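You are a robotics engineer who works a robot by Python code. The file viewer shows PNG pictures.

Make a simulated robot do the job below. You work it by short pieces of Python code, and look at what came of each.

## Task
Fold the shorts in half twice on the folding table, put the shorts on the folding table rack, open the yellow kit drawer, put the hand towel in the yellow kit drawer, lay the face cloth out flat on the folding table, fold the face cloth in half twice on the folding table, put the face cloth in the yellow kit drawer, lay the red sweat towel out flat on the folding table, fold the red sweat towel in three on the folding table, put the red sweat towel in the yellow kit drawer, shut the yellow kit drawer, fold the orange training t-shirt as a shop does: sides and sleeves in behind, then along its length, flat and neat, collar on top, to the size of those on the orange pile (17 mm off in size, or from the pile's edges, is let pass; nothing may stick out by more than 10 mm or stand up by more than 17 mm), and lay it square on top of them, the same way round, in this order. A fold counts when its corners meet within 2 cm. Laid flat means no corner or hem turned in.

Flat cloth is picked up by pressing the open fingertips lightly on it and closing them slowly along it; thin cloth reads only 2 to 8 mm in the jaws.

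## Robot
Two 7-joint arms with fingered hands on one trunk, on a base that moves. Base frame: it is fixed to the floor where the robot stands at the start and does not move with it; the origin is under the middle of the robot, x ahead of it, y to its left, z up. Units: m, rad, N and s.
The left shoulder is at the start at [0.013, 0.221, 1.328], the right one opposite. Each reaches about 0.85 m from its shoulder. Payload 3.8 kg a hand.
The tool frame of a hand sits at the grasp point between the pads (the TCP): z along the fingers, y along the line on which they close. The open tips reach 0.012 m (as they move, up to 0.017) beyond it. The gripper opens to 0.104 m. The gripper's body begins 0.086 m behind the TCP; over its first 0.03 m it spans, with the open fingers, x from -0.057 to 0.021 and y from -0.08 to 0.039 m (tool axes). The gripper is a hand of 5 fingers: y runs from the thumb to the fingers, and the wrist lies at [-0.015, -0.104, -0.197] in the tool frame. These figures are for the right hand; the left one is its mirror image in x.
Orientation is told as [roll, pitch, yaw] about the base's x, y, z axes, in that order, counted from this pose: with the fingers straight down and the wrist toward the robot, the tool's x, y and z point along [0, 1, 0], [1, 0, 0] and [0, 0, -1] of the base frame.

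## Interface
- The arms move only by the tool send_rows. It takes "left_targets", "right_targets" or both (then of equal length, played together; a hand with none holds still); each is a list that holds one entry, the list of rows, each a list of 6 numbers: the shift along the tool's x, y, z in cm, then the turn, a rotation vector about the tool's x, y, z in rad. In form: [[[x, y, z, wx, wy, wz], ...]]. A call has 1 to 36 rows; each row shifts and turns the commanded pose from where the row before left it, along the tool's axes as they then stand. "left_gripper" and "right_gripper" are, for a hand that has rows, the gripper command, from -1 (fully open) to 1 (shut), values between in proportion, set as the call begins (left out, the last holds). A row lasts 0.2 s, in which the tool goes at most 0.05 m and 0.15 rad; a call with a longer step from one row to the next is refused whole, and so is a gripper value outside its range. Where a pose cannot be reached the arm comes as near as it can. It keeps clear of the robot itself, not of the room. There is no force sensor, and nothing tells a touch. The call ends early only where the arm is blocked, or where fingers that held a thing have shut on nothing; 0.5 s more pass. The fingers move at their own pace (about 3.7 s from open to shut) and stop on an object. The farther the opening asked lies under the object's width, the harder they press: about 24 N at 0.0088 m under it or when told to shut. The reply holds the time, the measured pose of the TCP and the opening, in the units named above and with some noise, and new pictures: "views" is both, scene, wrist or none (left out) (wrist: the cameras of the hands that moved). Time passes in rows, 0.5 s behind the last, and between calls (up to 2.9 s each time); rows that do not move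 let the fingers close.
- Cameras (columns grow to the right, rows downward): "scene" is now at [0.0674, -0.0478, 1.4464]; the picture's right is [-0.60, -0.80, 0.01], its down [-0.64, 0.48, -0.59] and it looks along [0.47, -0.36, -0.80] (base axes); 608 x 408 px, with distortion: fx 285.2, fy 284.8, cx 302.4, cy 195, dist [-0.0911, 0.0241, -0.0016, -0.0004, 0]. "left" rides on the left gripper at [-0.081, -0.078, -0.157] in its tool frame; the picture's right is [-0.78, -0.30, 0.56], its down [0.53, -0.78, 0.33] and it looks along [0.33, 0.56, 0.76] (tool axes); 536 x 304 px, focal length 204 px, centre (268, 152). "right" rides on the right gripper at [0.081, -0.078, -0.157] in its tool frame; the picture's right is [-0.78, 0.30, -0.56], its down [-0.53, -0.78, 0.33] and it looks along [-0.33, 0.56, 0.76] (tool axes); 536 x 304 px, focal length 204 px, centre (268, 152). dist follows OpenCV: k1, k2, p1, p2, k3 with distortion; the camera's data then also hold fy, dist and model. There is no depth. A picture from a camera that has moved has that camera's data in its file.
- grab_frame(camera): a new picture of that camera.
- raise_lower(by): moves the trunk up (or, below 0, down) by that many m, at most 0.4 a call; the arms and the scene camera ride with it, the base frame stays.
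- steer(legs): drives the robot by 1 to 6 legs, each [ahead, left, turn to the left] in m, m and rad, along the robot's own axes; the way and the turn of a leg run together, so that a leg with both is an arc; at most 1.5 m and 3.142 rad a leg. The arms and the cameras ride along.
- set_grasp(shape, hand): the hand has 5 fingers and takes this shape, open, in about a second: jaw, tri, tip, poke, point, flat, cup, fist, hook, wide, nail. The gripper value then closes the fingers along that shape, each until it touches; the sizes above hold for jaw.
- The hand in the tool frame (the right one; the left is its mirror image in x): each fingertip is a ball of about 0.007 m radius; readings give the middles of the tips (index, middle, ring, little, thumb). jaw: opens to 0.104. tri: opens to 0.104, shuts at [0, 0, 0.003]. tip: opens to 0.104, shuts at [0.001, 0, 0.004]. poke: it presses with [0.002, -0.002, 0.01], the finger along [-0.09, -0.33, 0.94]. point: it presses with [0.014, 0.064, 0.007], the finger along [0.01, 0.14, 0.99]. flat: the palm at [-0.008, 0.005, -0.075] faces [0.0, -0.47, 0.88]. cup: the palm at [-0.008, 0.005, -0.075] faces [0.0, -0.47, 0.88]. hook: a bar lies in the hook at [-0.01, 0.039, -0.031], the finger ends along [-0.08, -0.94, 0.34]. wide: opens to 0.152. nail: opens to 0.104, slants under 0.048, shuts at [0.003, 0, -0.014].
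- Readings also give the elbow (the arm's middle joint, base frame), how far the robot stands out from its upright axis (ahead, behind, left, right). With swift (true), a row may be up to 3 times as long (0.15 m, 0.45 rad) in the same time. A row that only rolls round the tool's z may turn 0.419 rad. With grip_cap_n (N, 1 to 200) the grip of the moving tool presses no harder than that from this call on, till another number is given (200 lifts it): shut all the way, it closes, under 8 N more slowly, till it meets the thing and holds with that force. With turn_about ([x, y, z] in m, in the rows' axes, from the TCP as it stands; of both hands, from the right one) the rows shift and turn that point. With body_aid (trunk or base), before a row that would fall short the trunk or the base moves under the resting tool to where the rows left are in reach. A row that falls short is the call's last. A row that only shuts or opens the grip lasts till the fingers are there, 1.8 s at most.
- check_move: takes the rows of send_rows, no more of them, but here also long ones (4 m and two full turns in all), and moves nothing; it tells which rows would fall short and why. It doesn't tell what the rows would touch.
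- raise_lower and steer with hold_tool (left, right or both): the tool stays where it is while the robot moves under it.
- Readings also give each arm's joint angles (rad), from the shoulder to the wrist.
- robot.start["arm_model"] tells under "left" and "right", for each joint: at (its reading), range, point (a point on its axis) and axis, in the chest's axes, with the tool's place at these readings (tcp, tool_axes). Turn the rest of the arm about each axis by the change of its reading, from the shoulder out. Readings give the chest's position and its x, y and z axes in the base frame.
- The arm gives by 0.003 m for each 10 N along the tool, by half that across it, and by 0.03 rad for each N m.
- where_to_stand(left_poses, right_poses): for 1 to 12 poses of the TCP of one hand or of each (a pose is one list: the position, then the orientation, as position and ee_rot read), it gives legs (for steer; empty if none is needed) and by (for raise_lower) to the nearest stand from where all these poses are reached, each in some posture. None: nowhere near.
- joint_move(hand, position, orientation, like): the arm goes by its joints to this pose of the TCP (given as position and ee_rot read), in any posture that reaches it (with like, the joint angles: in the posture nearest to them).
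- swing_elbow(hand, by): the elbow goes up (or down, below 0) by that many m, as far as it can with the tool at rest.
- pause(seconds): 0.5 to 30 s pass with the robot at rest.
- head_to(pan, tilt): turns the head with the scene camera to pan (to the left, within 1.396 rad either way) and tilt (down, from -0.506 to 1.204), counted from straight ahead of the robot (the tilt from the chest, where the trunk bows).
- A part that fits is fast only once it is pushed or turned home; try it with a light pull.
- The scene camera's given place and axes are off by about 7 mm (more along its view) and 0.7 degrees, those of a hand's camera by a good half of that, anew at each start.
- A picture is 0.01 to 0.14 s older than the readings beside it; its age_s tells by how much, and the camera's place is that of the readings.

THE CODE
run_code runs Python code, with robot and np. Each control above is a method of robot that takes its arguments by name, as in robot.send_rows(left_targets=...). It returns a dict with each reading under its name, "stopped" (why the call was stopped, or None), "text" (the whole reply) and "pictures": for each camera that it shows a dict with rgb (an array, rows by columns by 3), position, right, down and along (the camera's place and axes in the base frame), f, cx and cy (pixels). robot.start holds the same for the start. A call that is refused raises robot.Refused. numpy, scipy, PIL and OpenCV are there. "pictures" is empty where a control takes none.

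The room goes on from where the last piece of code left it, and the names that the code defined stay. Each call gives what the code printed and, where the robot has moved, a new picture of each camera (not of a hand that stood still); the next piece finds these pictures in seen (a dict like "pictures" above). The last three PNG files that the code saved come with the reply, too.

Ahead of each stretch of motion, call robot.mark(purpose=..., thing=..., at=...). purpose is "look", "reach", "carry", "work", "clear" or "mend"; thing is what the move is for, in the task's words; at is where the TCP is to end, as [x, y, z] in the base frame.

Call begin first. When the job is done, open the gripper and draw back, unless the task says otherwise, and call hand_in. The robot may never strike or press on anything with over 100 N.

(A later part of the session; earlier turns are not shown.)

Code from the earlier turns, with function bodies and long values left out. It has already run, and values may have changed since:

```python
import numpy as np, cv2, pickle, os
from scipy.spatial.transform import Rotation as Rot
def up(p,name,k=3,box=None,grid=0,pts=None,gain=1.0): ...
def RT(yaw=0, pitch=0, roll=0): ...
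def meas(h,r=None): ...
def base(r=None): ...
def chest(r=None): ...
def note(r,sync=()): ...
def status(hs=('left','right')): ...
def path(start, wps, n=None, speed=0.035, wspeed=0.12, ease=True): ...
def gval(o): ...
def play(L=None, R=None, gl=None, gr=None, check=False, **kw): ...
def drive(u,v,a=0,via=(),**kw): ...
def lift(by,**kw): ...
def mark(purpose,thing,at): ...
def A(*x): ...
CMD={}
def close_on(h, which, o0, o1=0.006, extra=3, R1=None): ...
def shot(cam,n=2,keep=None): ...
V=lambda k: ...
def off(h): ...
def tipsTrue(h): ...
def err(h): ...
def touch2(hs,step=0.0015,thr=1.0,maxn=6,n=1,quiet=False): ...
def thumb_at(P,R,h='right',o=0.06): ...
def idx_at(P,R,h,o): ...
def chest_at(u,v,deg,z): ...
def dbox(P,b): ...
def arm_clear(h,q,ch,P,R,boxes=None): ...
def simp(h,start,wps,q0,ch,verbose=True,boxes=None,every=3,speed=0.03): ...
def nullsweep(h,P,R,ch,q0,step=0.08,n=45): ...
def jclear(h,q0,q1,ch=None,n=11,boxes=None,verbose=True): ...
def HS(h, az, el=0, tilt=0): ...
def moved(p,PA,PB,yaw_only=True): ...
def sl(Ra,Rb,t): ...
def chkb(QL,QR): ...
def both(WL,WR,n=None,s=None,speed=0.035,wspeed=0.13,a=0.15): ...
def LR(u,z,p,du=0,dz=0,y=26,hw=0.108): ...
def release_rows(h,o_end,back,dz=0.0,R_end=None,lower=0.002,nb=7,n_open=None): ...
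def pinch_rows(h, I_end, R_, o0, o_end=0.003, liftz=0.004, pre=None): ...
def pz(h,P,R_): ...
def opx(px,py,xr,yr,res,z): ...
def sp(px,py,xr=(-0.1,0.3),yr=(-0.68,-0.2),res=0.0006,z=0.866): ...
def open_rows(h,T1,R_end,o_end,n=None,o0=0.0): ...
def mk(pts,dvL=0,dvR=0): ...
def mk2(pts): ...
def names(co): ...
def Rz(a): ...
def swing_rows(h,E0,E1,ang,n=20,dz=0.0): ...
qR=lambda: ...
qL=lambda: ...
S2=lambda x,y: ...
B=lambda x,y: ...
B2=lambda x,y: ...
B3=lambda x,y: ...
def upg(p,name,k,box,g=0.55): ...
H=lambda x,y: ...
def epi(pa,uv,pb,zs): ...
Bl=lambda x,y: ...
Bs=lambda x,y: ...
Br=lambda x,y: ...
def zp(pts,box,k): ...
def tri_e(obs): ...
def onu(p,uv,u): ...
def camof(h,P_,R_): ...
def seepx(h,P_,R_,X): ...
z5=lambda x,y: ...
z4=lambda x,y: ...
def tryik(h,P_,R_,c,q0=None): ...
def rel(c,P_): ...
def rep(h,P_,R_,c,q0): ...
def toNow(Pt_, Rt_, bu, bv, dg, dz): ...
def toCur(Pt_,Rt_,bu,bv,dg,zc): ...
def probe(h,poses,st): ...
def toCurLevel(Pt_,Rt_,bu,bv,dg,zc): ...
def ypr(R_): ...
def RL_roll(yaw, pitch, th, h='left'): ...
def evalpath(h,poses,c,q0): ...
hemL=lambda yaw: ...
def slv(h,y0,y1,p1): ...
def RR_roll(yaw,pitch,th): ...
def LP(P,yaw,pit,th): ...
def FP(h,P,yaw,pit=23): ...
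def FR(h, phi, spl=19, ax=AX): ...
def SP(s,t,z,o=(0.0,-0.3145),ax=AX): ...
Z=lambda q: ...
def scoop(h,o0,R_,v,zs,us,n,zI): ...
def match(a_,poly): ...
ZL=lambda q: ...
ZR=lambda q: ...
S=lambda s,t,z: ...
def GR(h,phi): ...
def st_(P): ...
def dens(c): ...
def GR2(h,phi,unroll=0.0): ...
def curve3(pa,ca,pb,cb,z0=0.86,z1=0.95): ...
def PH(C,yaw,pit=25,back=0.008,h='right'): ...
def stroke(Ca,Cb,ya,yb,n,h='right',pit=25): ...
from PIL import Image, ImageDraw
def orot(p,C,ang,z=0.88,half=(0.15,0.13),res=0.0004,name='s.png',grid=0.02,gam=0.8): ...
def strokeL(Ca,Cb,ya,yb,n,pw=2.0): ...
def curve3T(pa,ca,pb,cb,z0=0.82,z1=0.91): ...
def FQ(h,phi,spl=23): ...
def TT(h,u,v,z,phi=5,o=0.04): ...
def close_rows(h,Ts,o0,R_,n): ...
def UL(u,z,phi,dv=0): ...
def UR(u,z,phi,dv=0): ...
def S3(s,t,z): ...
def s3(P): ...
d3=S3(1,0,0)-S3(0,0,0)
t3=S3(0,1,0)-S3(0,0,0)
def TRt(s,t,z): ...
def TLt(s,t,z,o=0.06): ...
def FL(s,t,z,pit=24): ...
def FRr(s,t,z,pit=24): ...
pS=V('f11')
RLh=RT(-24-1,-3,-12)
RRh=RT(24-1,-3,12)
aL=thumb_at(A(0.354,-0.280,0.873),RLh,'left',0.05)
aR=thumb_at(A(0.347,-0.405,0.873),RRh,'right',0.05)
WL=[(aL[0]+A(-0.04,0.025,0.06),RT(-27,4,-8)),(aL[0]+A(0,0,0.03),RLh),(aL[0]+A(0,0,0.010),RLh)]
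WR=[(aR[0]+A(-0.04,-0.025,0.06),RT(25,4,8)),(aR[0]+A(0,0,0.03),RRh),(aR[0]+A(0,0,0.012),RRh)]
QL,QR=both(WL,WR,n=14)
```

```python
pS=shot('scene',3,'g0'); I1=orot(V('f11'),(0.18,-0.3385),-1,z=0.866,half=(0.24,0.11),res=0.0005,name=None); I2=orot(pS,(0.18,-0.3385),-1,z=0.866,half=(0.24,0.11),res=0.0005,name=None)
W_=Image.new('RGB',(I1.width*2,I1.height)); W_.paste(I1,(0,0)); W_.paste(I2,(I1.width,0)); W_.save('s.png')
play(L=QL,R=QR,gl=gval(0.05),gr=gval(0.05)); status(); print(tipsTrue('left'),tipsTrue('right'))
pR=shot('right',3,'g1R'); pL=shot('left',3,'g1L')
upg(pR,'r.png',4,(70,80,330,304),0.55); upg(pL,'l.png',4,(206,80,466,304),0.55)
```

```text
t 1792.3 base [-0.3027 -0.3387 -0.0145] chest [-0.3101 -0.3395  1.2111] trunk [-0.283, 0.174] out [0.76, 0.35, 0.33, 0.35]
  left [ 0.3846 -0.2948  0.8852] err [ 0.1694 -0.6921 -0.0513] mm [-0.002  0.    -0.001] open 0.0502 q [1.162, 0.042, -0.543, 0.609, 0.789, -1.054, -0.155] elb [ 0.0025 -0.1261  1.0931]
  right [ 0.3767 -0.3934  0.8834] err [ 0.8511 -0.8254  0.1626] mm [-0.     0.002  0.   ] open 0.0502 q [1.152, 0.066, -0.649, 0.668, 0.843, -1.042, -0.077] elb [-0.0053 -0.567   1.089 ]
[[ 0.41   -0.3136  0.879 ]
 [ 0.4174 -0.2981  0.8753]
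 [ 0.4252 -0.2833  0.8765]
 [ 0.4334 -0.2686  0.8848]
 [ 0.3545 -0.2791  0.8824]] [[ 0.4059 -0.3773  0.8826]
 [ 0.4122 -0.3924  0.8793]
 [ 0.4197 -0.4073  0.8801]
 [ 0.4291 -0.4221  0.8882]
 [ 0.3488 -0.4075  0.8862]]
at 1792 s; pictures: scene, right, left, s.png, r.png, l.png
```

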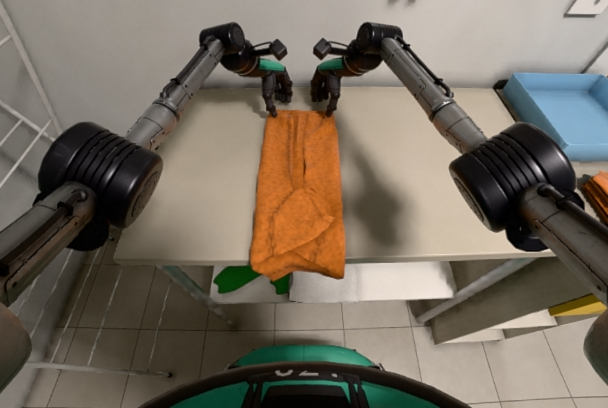

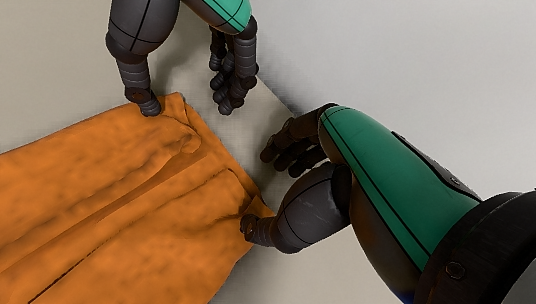

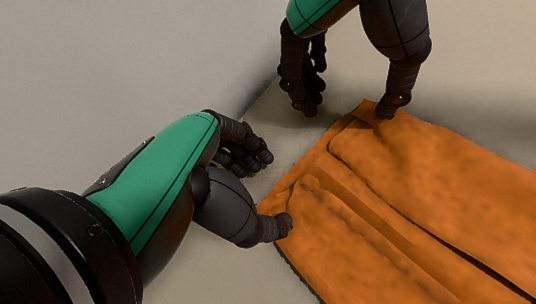

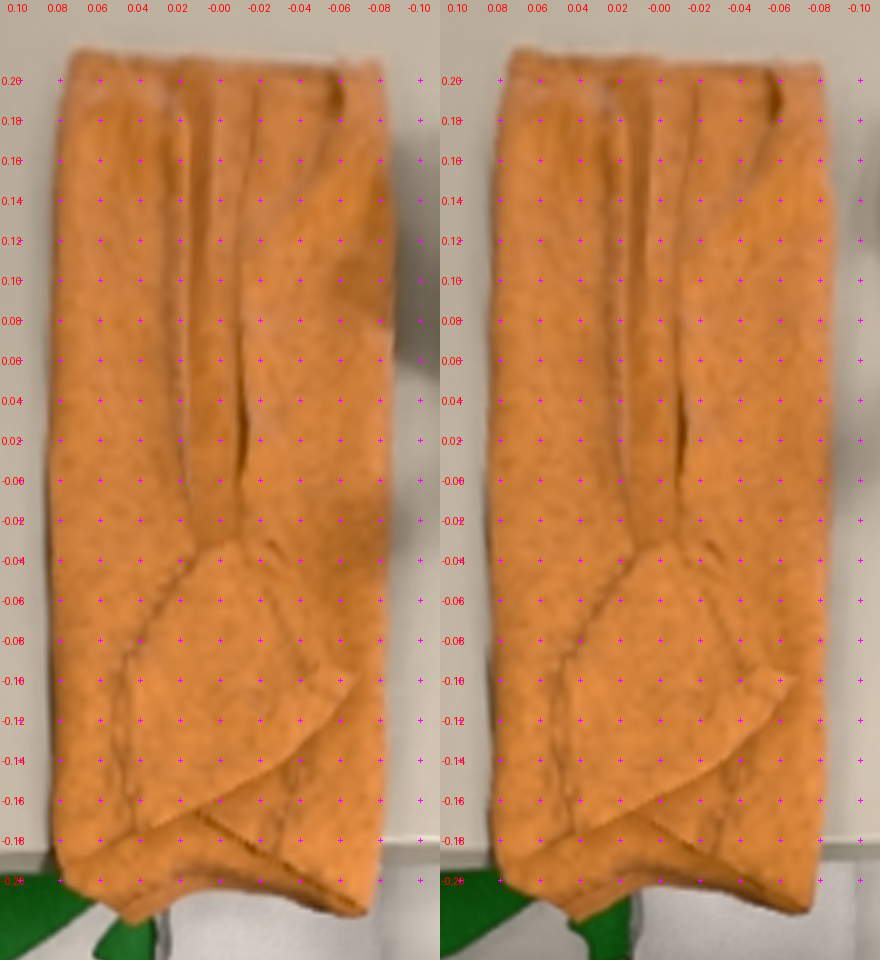

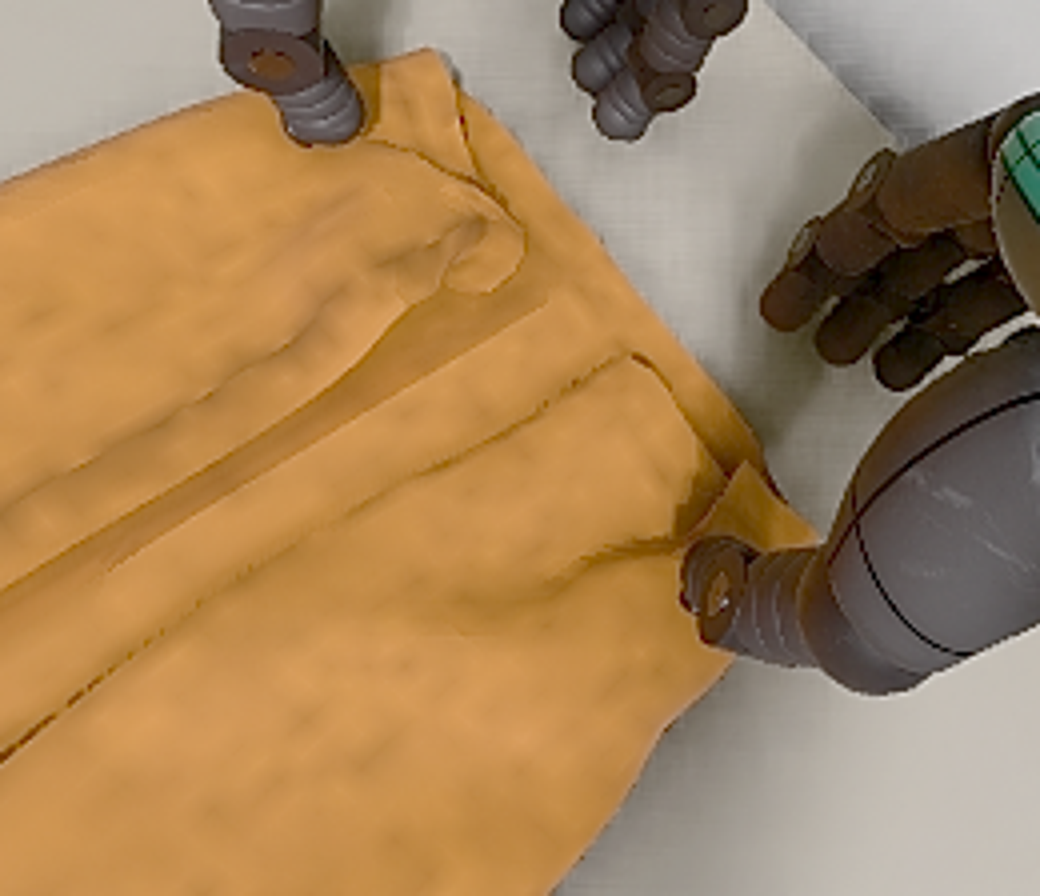

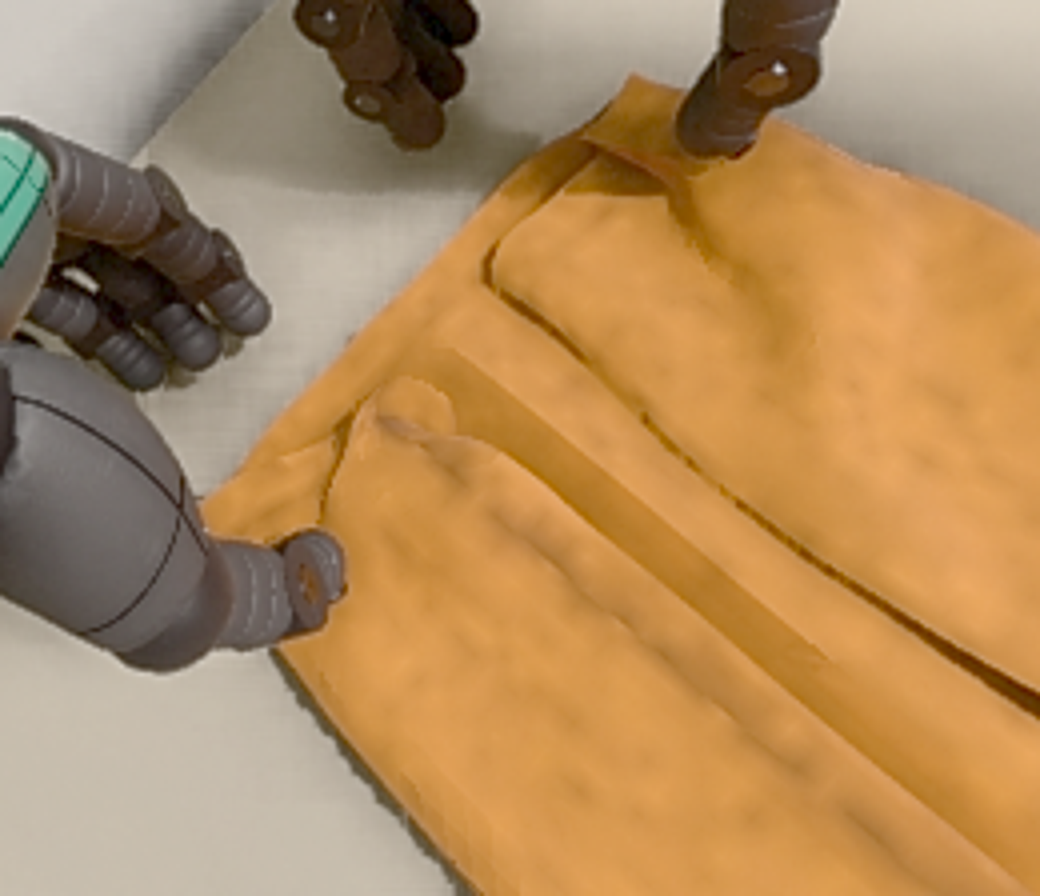

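```python
play(L=path(CMD['left'],[(CMD['left'][0]-A(0,0,0.008),RLh)],n=4),R=path(CMD['right'],[(CMD['right'][0]-A(0,0,0.012),RRh)],n=4)); print(err('left'),err('right'))
touch2(['left','right'],0.0012,0.6,3)
print(tipsTrue('left')[[1,4]],tipsTrue('right')[[1,4]])
QL=close_on('left','t',0.05,0.006,3,RT(-25,-7,-12)); QR=close_on('right','t',0.05,0.006,3,RT(23,-7,12))
play(L=QL,R=QR,gl=1,gr=1); status(); print(tipsTrue('left'),tipsTrue('right'))
pR=shot('right',3,'g2R'); pL=shot('left',3,'g2L')
upg(pR,'r.png',4,(70,80,330,304),0.55); upg(pL,'l.png',4,(206,80,466,304),0.55)
```

```text
[ 0.4 -0.2  0.5] [ 0.7 -0.7  0.2]
[('l', np.float64(0.8761), np.float64(0.8)), ('r', np.float64(0.87), np.float64(1.0))]
[('l', np.float64(0.8749), np.float64(1.6))]
[[ 0.4176 -0.2979  0.8667]
 [ 0.3547 -0.2788  0.8736]] [[ 0.4122 -0.3923  0.867 ]
 [ 0.3488 -0.4073  0.8739]]
t 1797.6 base [-0.3027 -0.3387 -0.0145] chest [-0.3104 -0.3394  1.2111] trunk [-0.283, 0.174] out [0.73, 0.35, 0.33, 0.35]
  left [ 0.3653 -0.2856  0.8764] err [ 0.6702 -0.7221  1.177 ] mm [-0.003  0.001 -0.001] open 0.0 q [1.117, 0.075, -0.555, 0.696, 0.771, -1.141, -0.103] elb [-0.002  -0.117   1.0808]
  right [ 0.3566 -0.4012  0.8716] err [ 0.8644 -0.0815  1.1909] mm [ 0.006  0.    -0.002] open 0.0 q [1.107, 0.101, -0.658, 0.75, 0.829, -1.117, -0.03] elb [-0.0123 -0.5769  1.0769]
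[[ 0.365  -0.2906  0.8718]
 [ 0.3714 -0.2768  0.8668]
 [ 0.3755 -0.2598  0.8687]
 [ 0.3866 -0.2451  0.8766]
 [ 0.3532 -0.2803  0.8717]] [[ 0.3588 -0.396   0.8728]
 [ 0.3642 -0.4123  0.8686]
 [ 0.3689 -0.4283  0.8701]
 [ 0.3785 -0.4416  0.8776]
 [ 0.3501 -0.4062  0.8728]]
at 1798 s; pictures: scene, right, left, r.png, l.png
```

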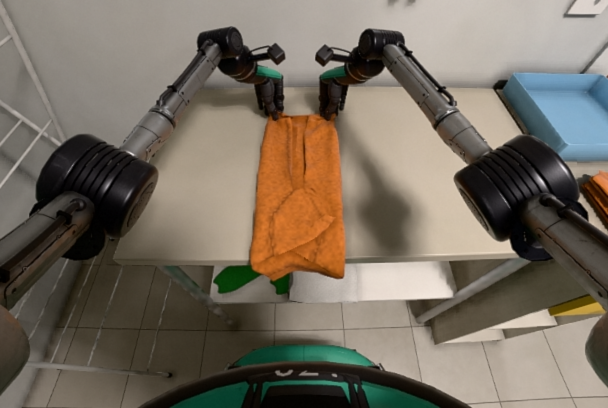

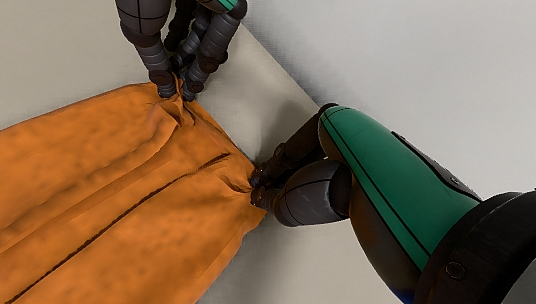

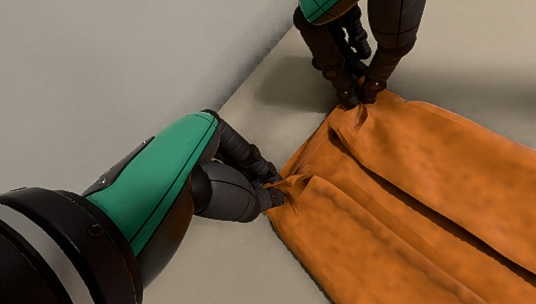

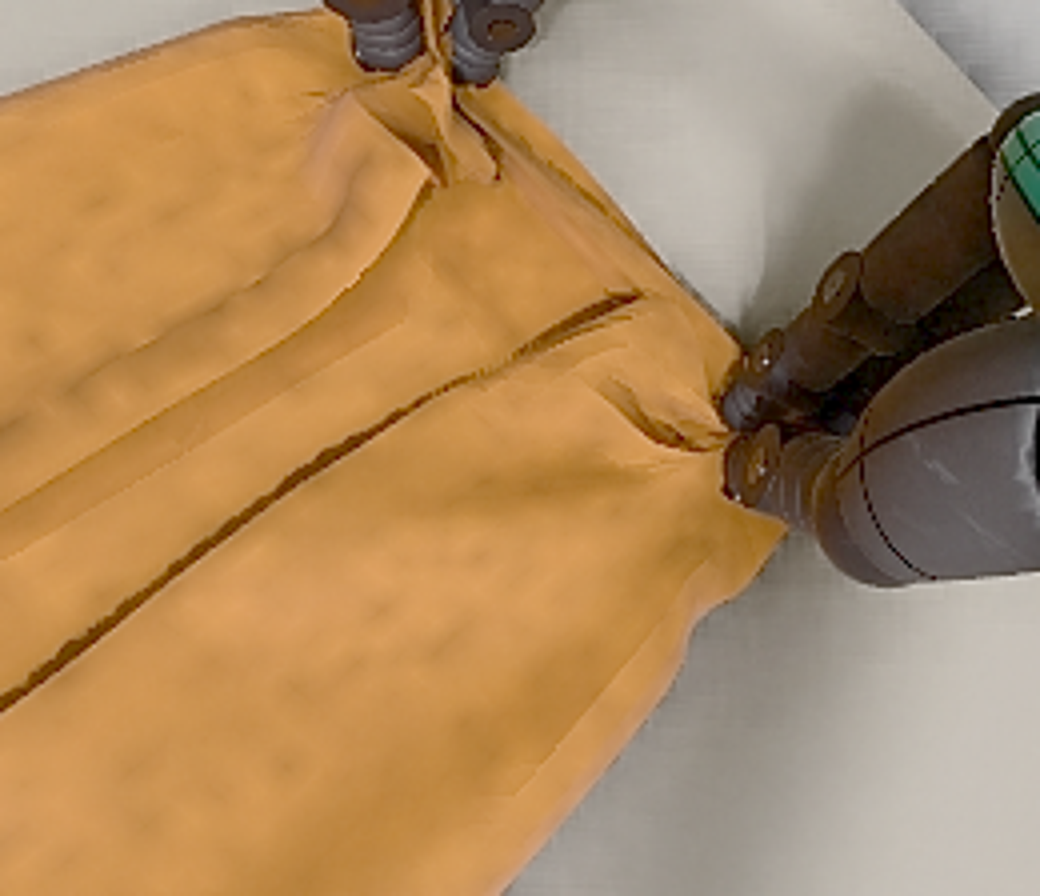

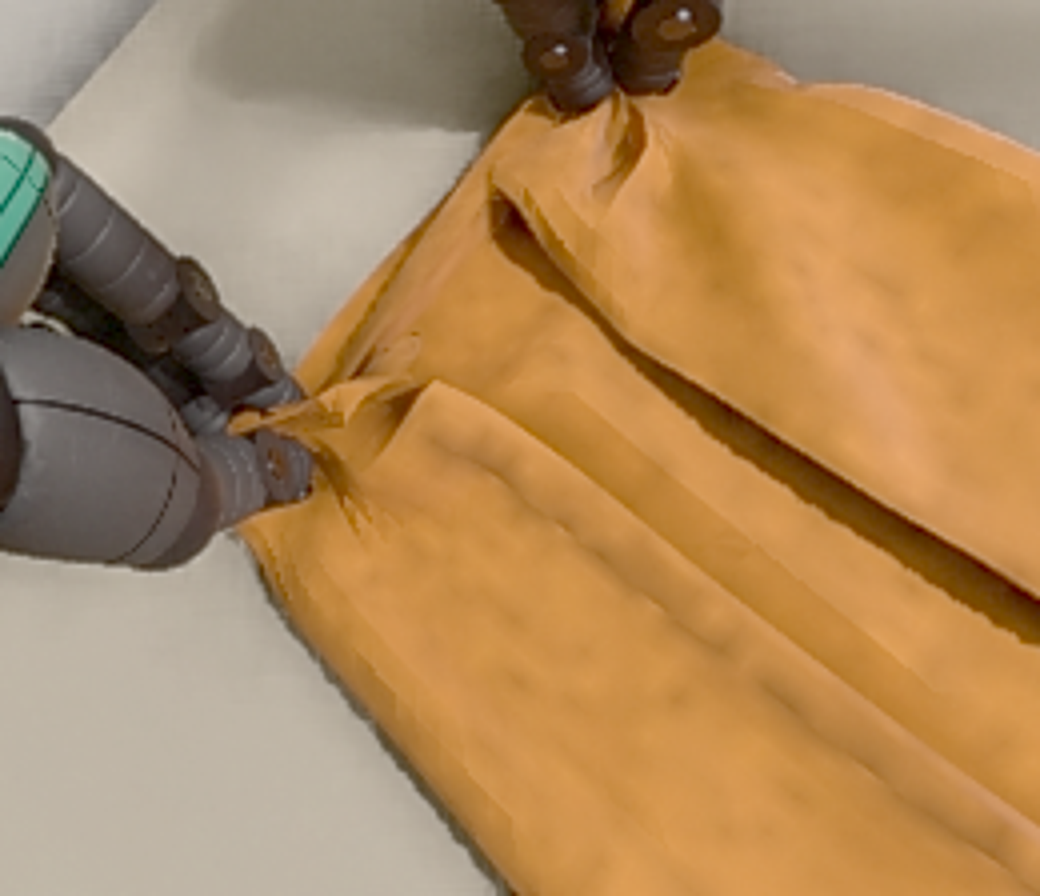

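```python
H0={h:(CMD[h][0].copy(),CMD[h][1].copy()) for h in ('left','right')}
def HR(h,phi):
    a=Rz(np.radians(-1))@A(0,1,0); return Rot.from_rotvec(-np.radians(phi)*a).as_matrix()@H0[h][1]
def HP(h,du,z,dv=0): 
    P=H0[h][0]+d3*du+t3*dv; P[2]=z-(0.002 if h=='right' else 0); return P
WL=[(HP('left',-0.003,0.90),HR('left',2)),(HP('left',-0.02,0.945),HR('left',8))]; WR=[(HP('right',-0.003,0.90),HR('right',2)),(HP('right',-0.02,0.945),HR('right',8))]
QL,QR=both(WL,WR,n=8); print(ypr(QL[-1][1]),ypr(QR[-1][1]))
mark('work','orange training t-shirt',A(0.0,-0.34,0.89))
play(L=QL,R=QR); status()
pR=shot('right',3,'g3R'); pL=shot('left',3,'g3L'); pS=shot('scene',3,'g3')
upg(pR,'r.png',4,(70,70,330,304),0.55); upg(pL,'l.png',4,(206,70,466,304),0.55); up(pS,'s.png',5,(225,80,385,290),grid=10)
```

```text
(np.float64(-24.9), array([-0.3, -8.8, -0. ])) (np.float64(22.9), array([-0.3,  8.8,  0. ]))
t 1800.0 base [-0.3027 -0.3387 -0.0145] chest [-0.3101 -0.3396  1.2107] trunk [-0.283, 0.174] out [0.7, 0.35, 0.34, 0.36]
  left [ 0.3449 -0.2849  0.9453] err [ 0.2849 -0.4032  0.3   ] mm [0.003 0.005 0.003] open 0.0 q [0.986, 0.213, -0.55, 1.197, 0.702, -1.267, 0.077] elb [-0.0237 -0.0769  1.0488]
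  right [ 0.337  -0.4013  0.9432] err [ 1.2643 -0.5065  0.2   ] mm [0.004 0.002 0.   ] open 0.0 q [1.016, 0.265, -0.674, 1.227, 0.773, -1.218, 0.164] elb [-0.0305 -0.6236  1.0558]
at 1800 s; pictures: scene, right, left, r.png, l.png, s.png
```

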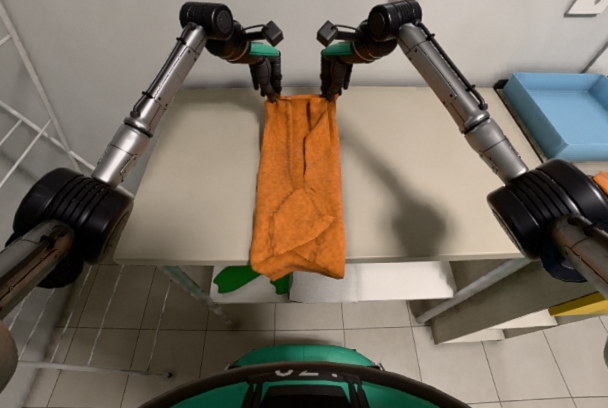

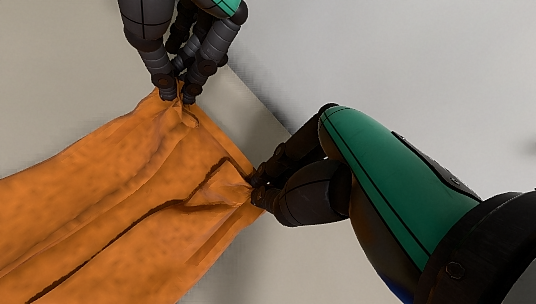

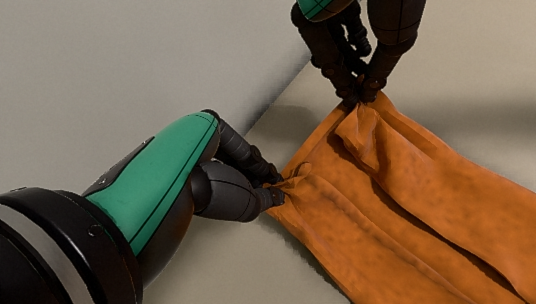

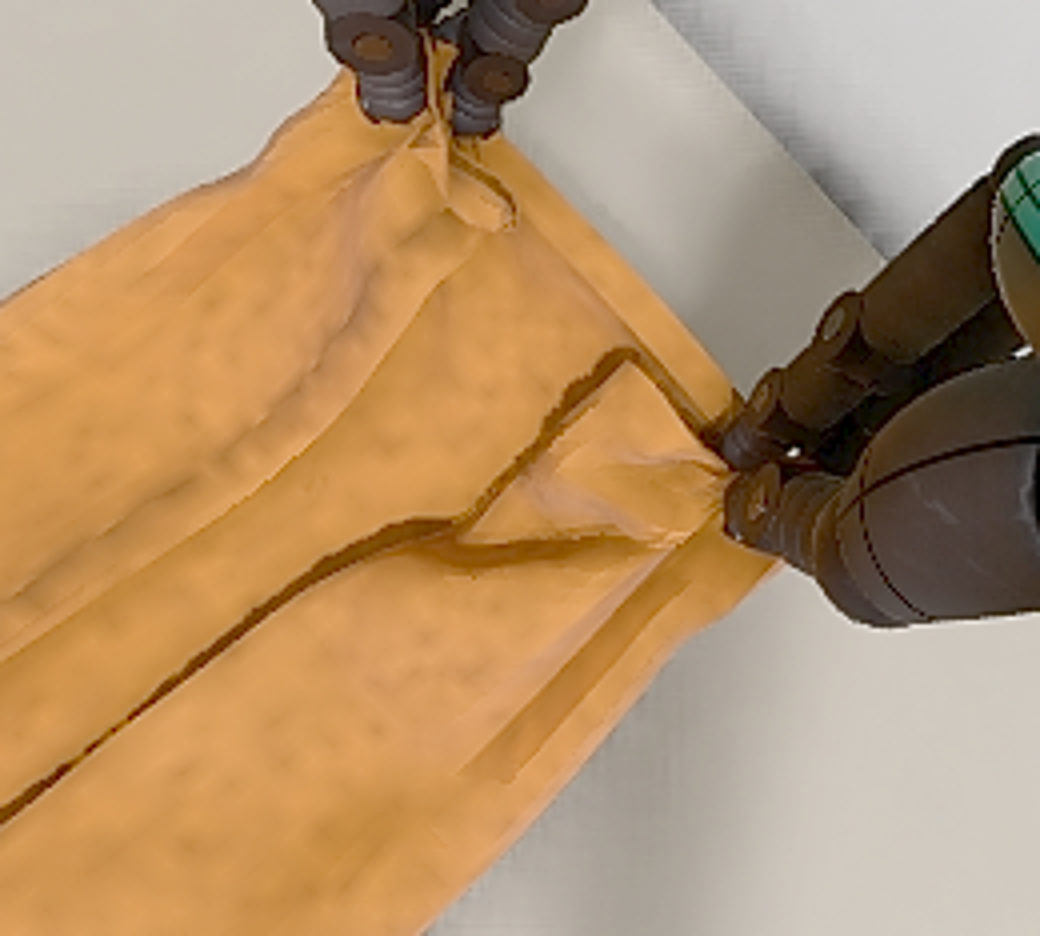

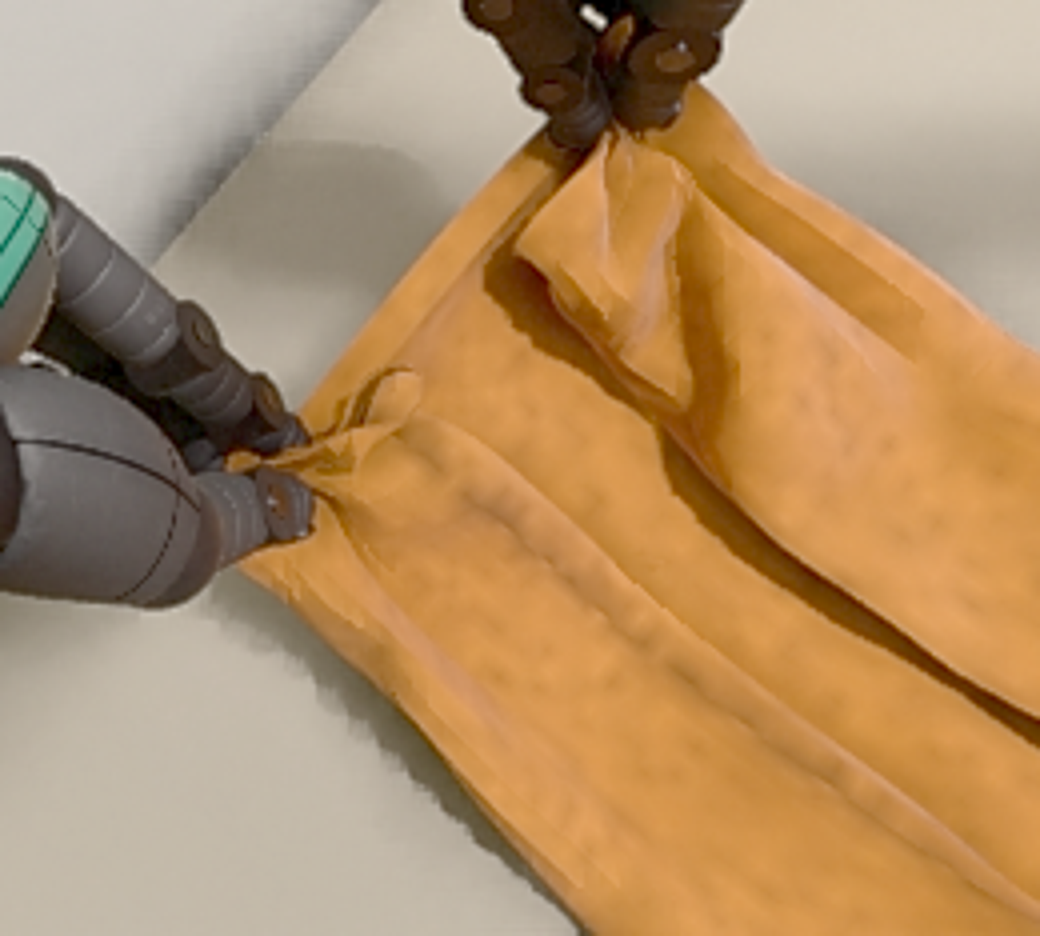

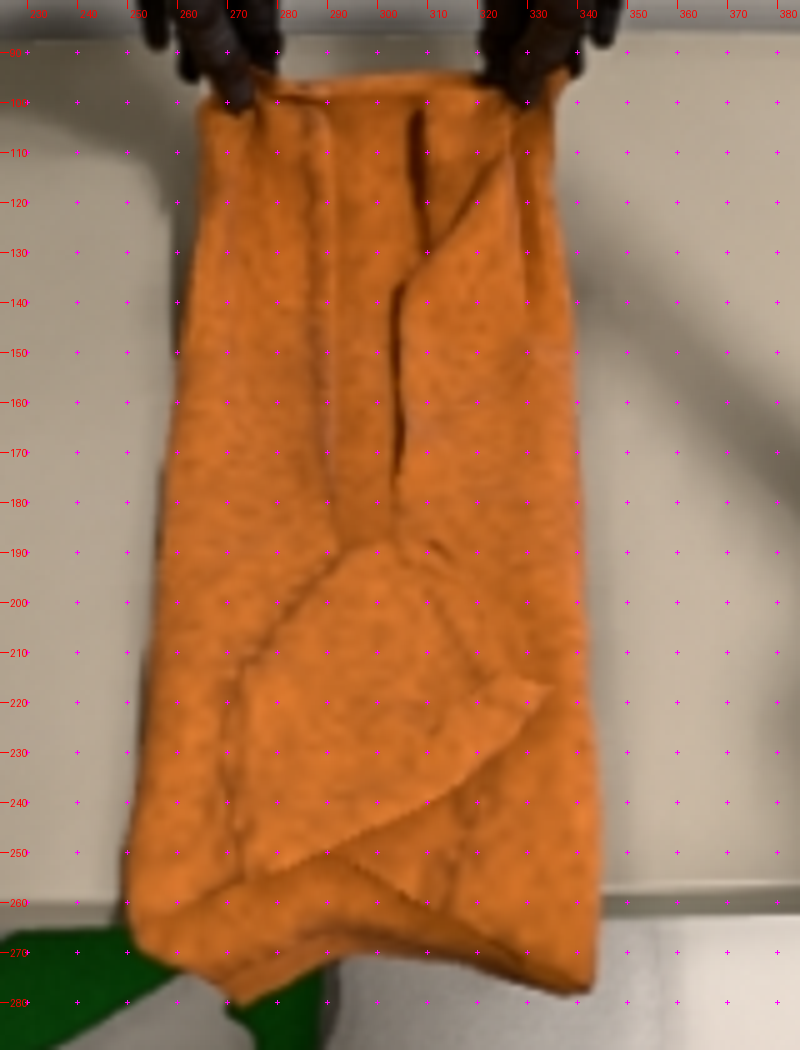

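```python
import time, inspect
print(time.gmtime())
print(base(), chest())
for h in ('left','right'):
    print(h, np.round(meas(h)[0],3), np.round(ypr(meas(h)[1]),1))
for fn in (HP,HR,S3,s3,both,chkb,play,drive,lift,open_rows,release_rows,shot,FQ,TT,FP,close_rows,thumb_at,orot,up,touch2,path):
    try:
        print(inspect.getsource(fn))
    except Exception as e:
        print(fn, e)
```

```text
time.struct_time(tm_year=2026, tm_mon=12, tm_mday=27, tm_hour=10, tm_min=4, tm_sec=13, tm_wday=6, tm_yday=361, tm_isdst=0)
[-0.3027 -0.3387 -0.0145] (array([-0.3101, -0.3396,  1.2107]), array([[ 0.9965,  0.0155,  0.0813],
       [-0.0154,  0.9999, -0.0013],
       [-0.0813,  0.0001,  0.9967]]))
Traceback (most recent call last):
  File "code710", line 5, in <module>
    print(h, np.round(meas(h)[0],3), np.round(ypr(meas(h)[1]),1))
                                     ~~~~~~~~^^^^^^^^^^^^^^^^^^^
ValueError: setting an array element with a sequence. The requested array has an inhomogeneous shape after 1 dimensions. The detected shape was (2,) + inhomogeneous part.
at 1800 s; pictures: none, as the robot has not moved
```

```python
for h in ('left','right'):
    print(h, meas(h))
names=['HP','HR','S3','s3','both','chkb','chkp','play','drive','lift','open_rows','release_rows','shot','FQ','FR','TT','FP','close_rows','close_on','pinch_rows','thumb_at','fing_at','orot','up','touch2','path','ypr','RT','tri','tipsTrue','gval','look_at','err','status','mark']
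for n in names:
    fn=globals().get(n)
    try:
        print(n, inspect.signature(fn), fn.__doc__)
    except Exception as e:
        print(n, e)
```

```text
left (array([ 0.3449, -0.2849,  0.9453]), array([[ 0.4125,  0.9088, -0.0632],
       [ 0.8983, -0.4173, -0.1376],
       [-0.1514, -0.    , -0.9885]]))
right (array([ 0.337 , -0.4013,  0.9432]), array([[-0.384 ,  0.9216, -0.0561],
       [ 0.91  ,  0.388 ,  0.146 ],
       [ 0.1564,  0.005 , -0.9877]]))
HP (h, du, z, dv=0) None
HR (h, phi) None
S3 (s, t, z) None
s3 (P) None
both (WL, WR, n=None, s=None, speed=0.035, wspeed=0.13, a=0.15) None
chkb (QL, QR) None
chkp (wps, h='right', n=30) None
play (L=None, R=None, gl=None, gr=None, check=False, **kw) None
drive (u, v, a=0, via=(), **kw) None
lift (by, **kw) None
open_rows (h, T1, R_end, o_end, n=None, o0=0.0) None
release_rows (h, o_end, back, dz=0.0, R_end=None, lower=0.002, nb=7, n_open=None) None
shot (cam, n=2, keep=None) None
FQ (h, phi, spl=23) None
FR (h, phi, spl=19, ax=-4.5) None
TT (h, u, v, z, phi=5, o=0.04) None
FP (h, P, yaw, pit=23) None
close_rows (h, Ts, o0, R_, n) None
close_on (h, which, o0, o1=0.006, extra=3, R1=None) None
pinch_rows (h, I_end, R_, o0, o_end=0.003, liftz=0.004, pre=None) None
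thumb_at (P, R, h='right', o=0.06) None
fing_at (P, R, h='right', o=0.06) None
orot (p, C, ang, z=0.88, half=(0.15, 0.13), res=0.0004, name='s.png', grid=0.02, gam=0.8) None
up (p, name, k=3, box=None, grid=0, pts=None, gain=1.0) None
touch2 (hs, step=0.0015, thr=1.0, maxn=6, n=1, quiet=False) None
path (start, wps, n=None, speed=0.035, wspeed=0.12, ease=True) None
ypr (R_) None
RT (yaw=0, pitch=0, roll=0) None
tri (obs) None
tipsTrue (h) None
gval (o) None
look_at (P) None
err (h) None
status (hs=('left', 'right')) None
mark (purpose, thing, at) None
at 1800 s; pictures: none, as the robot has not moved
```

```python
ps=shot('scene',keep='hh_s'); pl=shot('left',keep='hh_l'); pr=shot('right',keep='hh_r')
up(ps,'s.png',2); up(pl,'l.png',2); up(pr,'r.png',2)
for h in ('left','right'):
    print(h, np.round(tipsTrue(h),3), ypr(meas(h)[1]))
    print(HP(h,0,0.9), ypr(HR(h,0)), ypr(HR(h,30)), ypr(HR(h,55)))
print(S3(0,0,0.86), d3, t3)
status()
```

```text
left [[ 0.346 -0.292  0.939]
 [ 0.351 -0.276  0.938]
 [ 0.356 -0.259  0.939]
 [ 0.366 -0.245  0.949]
 [ 0.335 -0.281  0.94 ]] (np.float64(-24.7), array([-0. , -8.7, -0. ]))
[ 0.3646 -0.2848  0.9   ] (np.float64(-23.5), array([  7.1, -11.9,   0.7])) (np.float64(-26.3), array([-20.4,   0.5,   0.1])) (np.float64(-24.0), array([-43.1,  10.3,   4.1]))
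right [[ 0.339 -0.395  0.944]
 [ 0.345 -0.412  0.941]
 [ 0.349 -0.428  0.943]
 [ 0.358 -0.441  0.952]
 [ 0.332 -0.405  0.943]] (np.float64(22.9), array([-0.3,  9. ,  0. ]))
[ 0.3558 -0.4011  0.898 ] (np.float64(21.5), array([ 7.1, 11.9, -0.7])) (np.float64(24.3), array([-20.4,  -0.5,  -0.1])) (np.float64(22.0), array([-43.1, -10.3,  -4.1]))
[ 0.18   -0.3385  0.86  ] [ 0.9998 -0.0175  0.    ] [0.0175 0.9998 0.    ]
t 1800.0 base [-0.3027 -0.3387 -0.0145] chest [-0.3101 -0.3396  1.2107] trunk [-0.283, 0.174] out [0.7, 0.35, 0.34, 0.36]
  left [ 0.3449 -0.2849  0.9453] err [ 0.2849 -0.4032  0.3   ] mm [0.003 0.005 0.003] open 0.0 q [0.986, 0.213, -0.55, 1.197, 0.702, -1.267, 0.077] elb [-0.0237 -0.0769  1.0488]
  right [ 0.337  -0.4013  0.9432] err [ 1.2643 -0.5065  0.2   ] mm [0.004 0.002 0.   ] open 0.0 q [1.016, 0.265, -0.674, 1.227, 0.773, -1.218, 0.164] elb [-0.0305 -0.6236  1.0558]
at 1800 s; pictures: s.png, l.png, r.png
```

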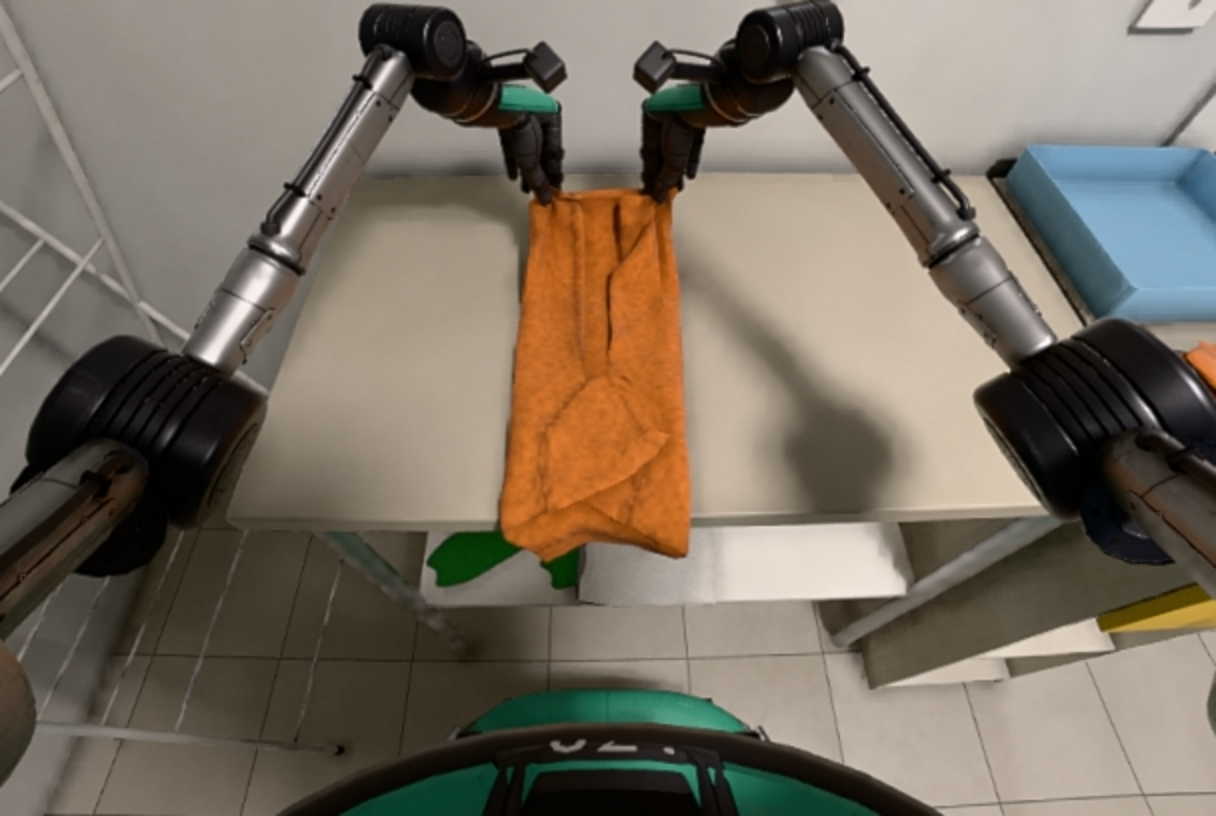

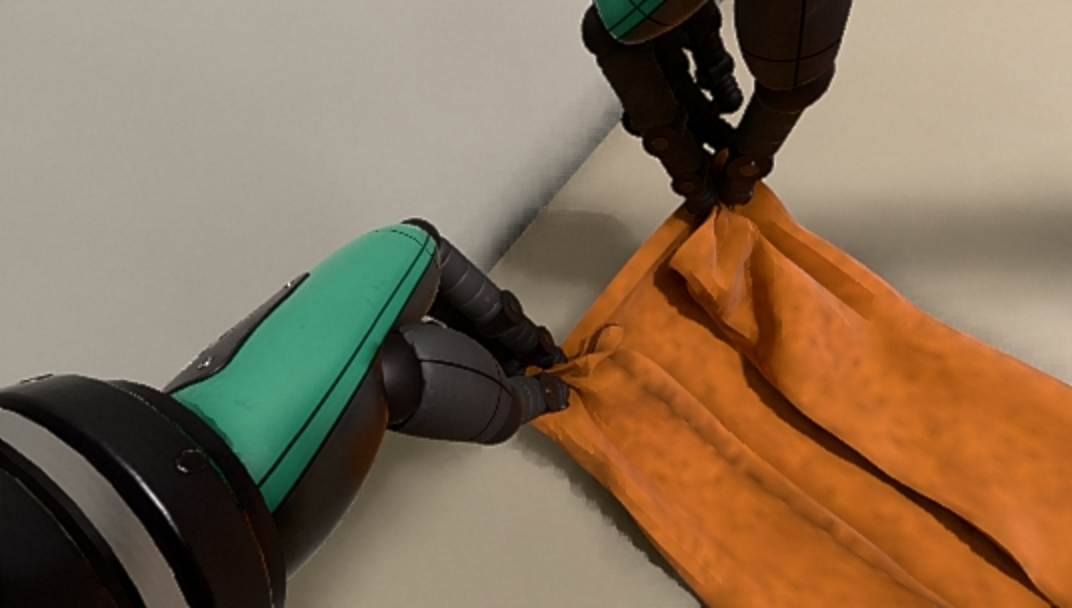

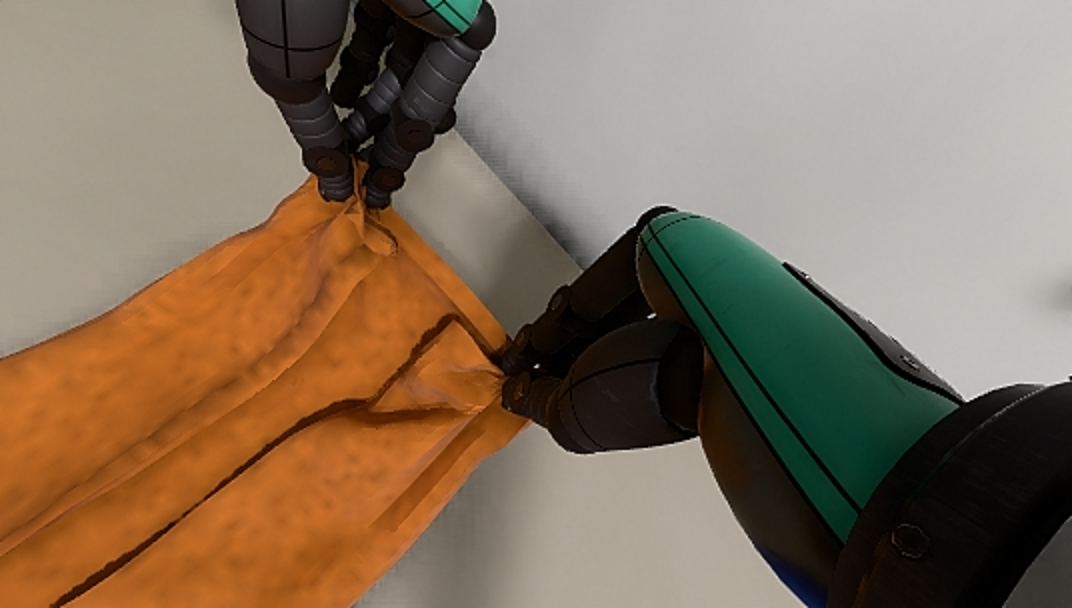

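```python
ug=0.360
def arcw(h,th,r,phi,dv=0):
    u=0.172+r*np.cos(np.radians(th)); z=0.865+r*np.sin(np.radians(th))
    return (HP(h,u-ug,z,dv),HR(h,phi))
seq=[(45,0.180,14),(70,0.170,22),(95,0.162,30)]
WL=[arcw('left',*s_) for s_ in seq]; WR=[arcw('right',*s_) for s_ in seq]
QL,QR=both(WL,WR,n=14)
print(chkb(QL,QR))
print([np.round(w[0],3) for w in WL])
```

```text
left max step 1.86 0.034
right max step 1.86 0.034
['every row is in reach']
True
[array([ 0.304, -0.284,  0.992]), array([ 0.235, -0.283,  1.025]), array([ 0.163, -0.281,  1.026])]
at 1800 s; pictures: scene
```

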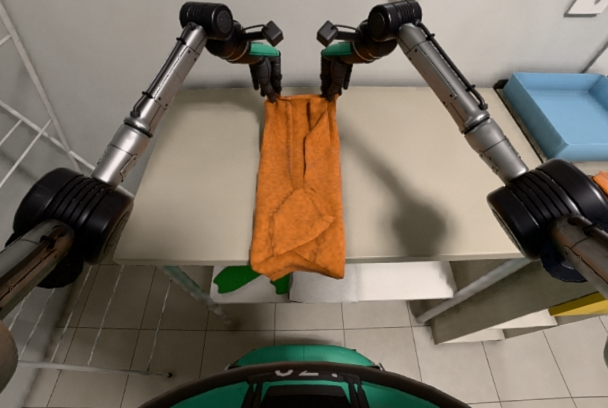

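```python
mark('work','orange training t-shirt',(WL[-1][0]+WR[-1][0])/2)
play(L=QL,R=QR)
status()
ps=shot('scene',keep='hf1_s'); pl=shot('left',keep='hf1_l'); pr=shot('right',keep='hf1_r')
up(ps,'s.png',2); up(pl,'l.png',2); up(pr,'r.png',2)
```

```text
t 1803.4 base [-0.3027 -0.3387 -0.0145] chest [-0.3102 -0.3394  1.2113] trunk [-0.283, 0.174] out [0.5, 0.35, 0.43, 0.45]
  left [ 0.1629 -0.2818  1.0264] err [ 0.368  -0.4539  0.0165] mm [-0.005  0.004  0.002] open 0.0 q [0.494, 0.559, -0.504, 2.339, 0.428, -1.353, 0.445] elb [-0.1385  0.022   0.9848]
  right [ 0.1554 -0.3985  1.0252] err [ 1.6907 -0.9208  0.8165] mm [ 0.001  0.002 -0.002] open 0.0 q [0.586, 0.628, -0.63, 2.346, 0.414, -1.337, 0.574] elb [-0.1364 -0.7211  1.0039]
at 1803 s; pictures: scene, right, left, s.png, l.png, r.png
```

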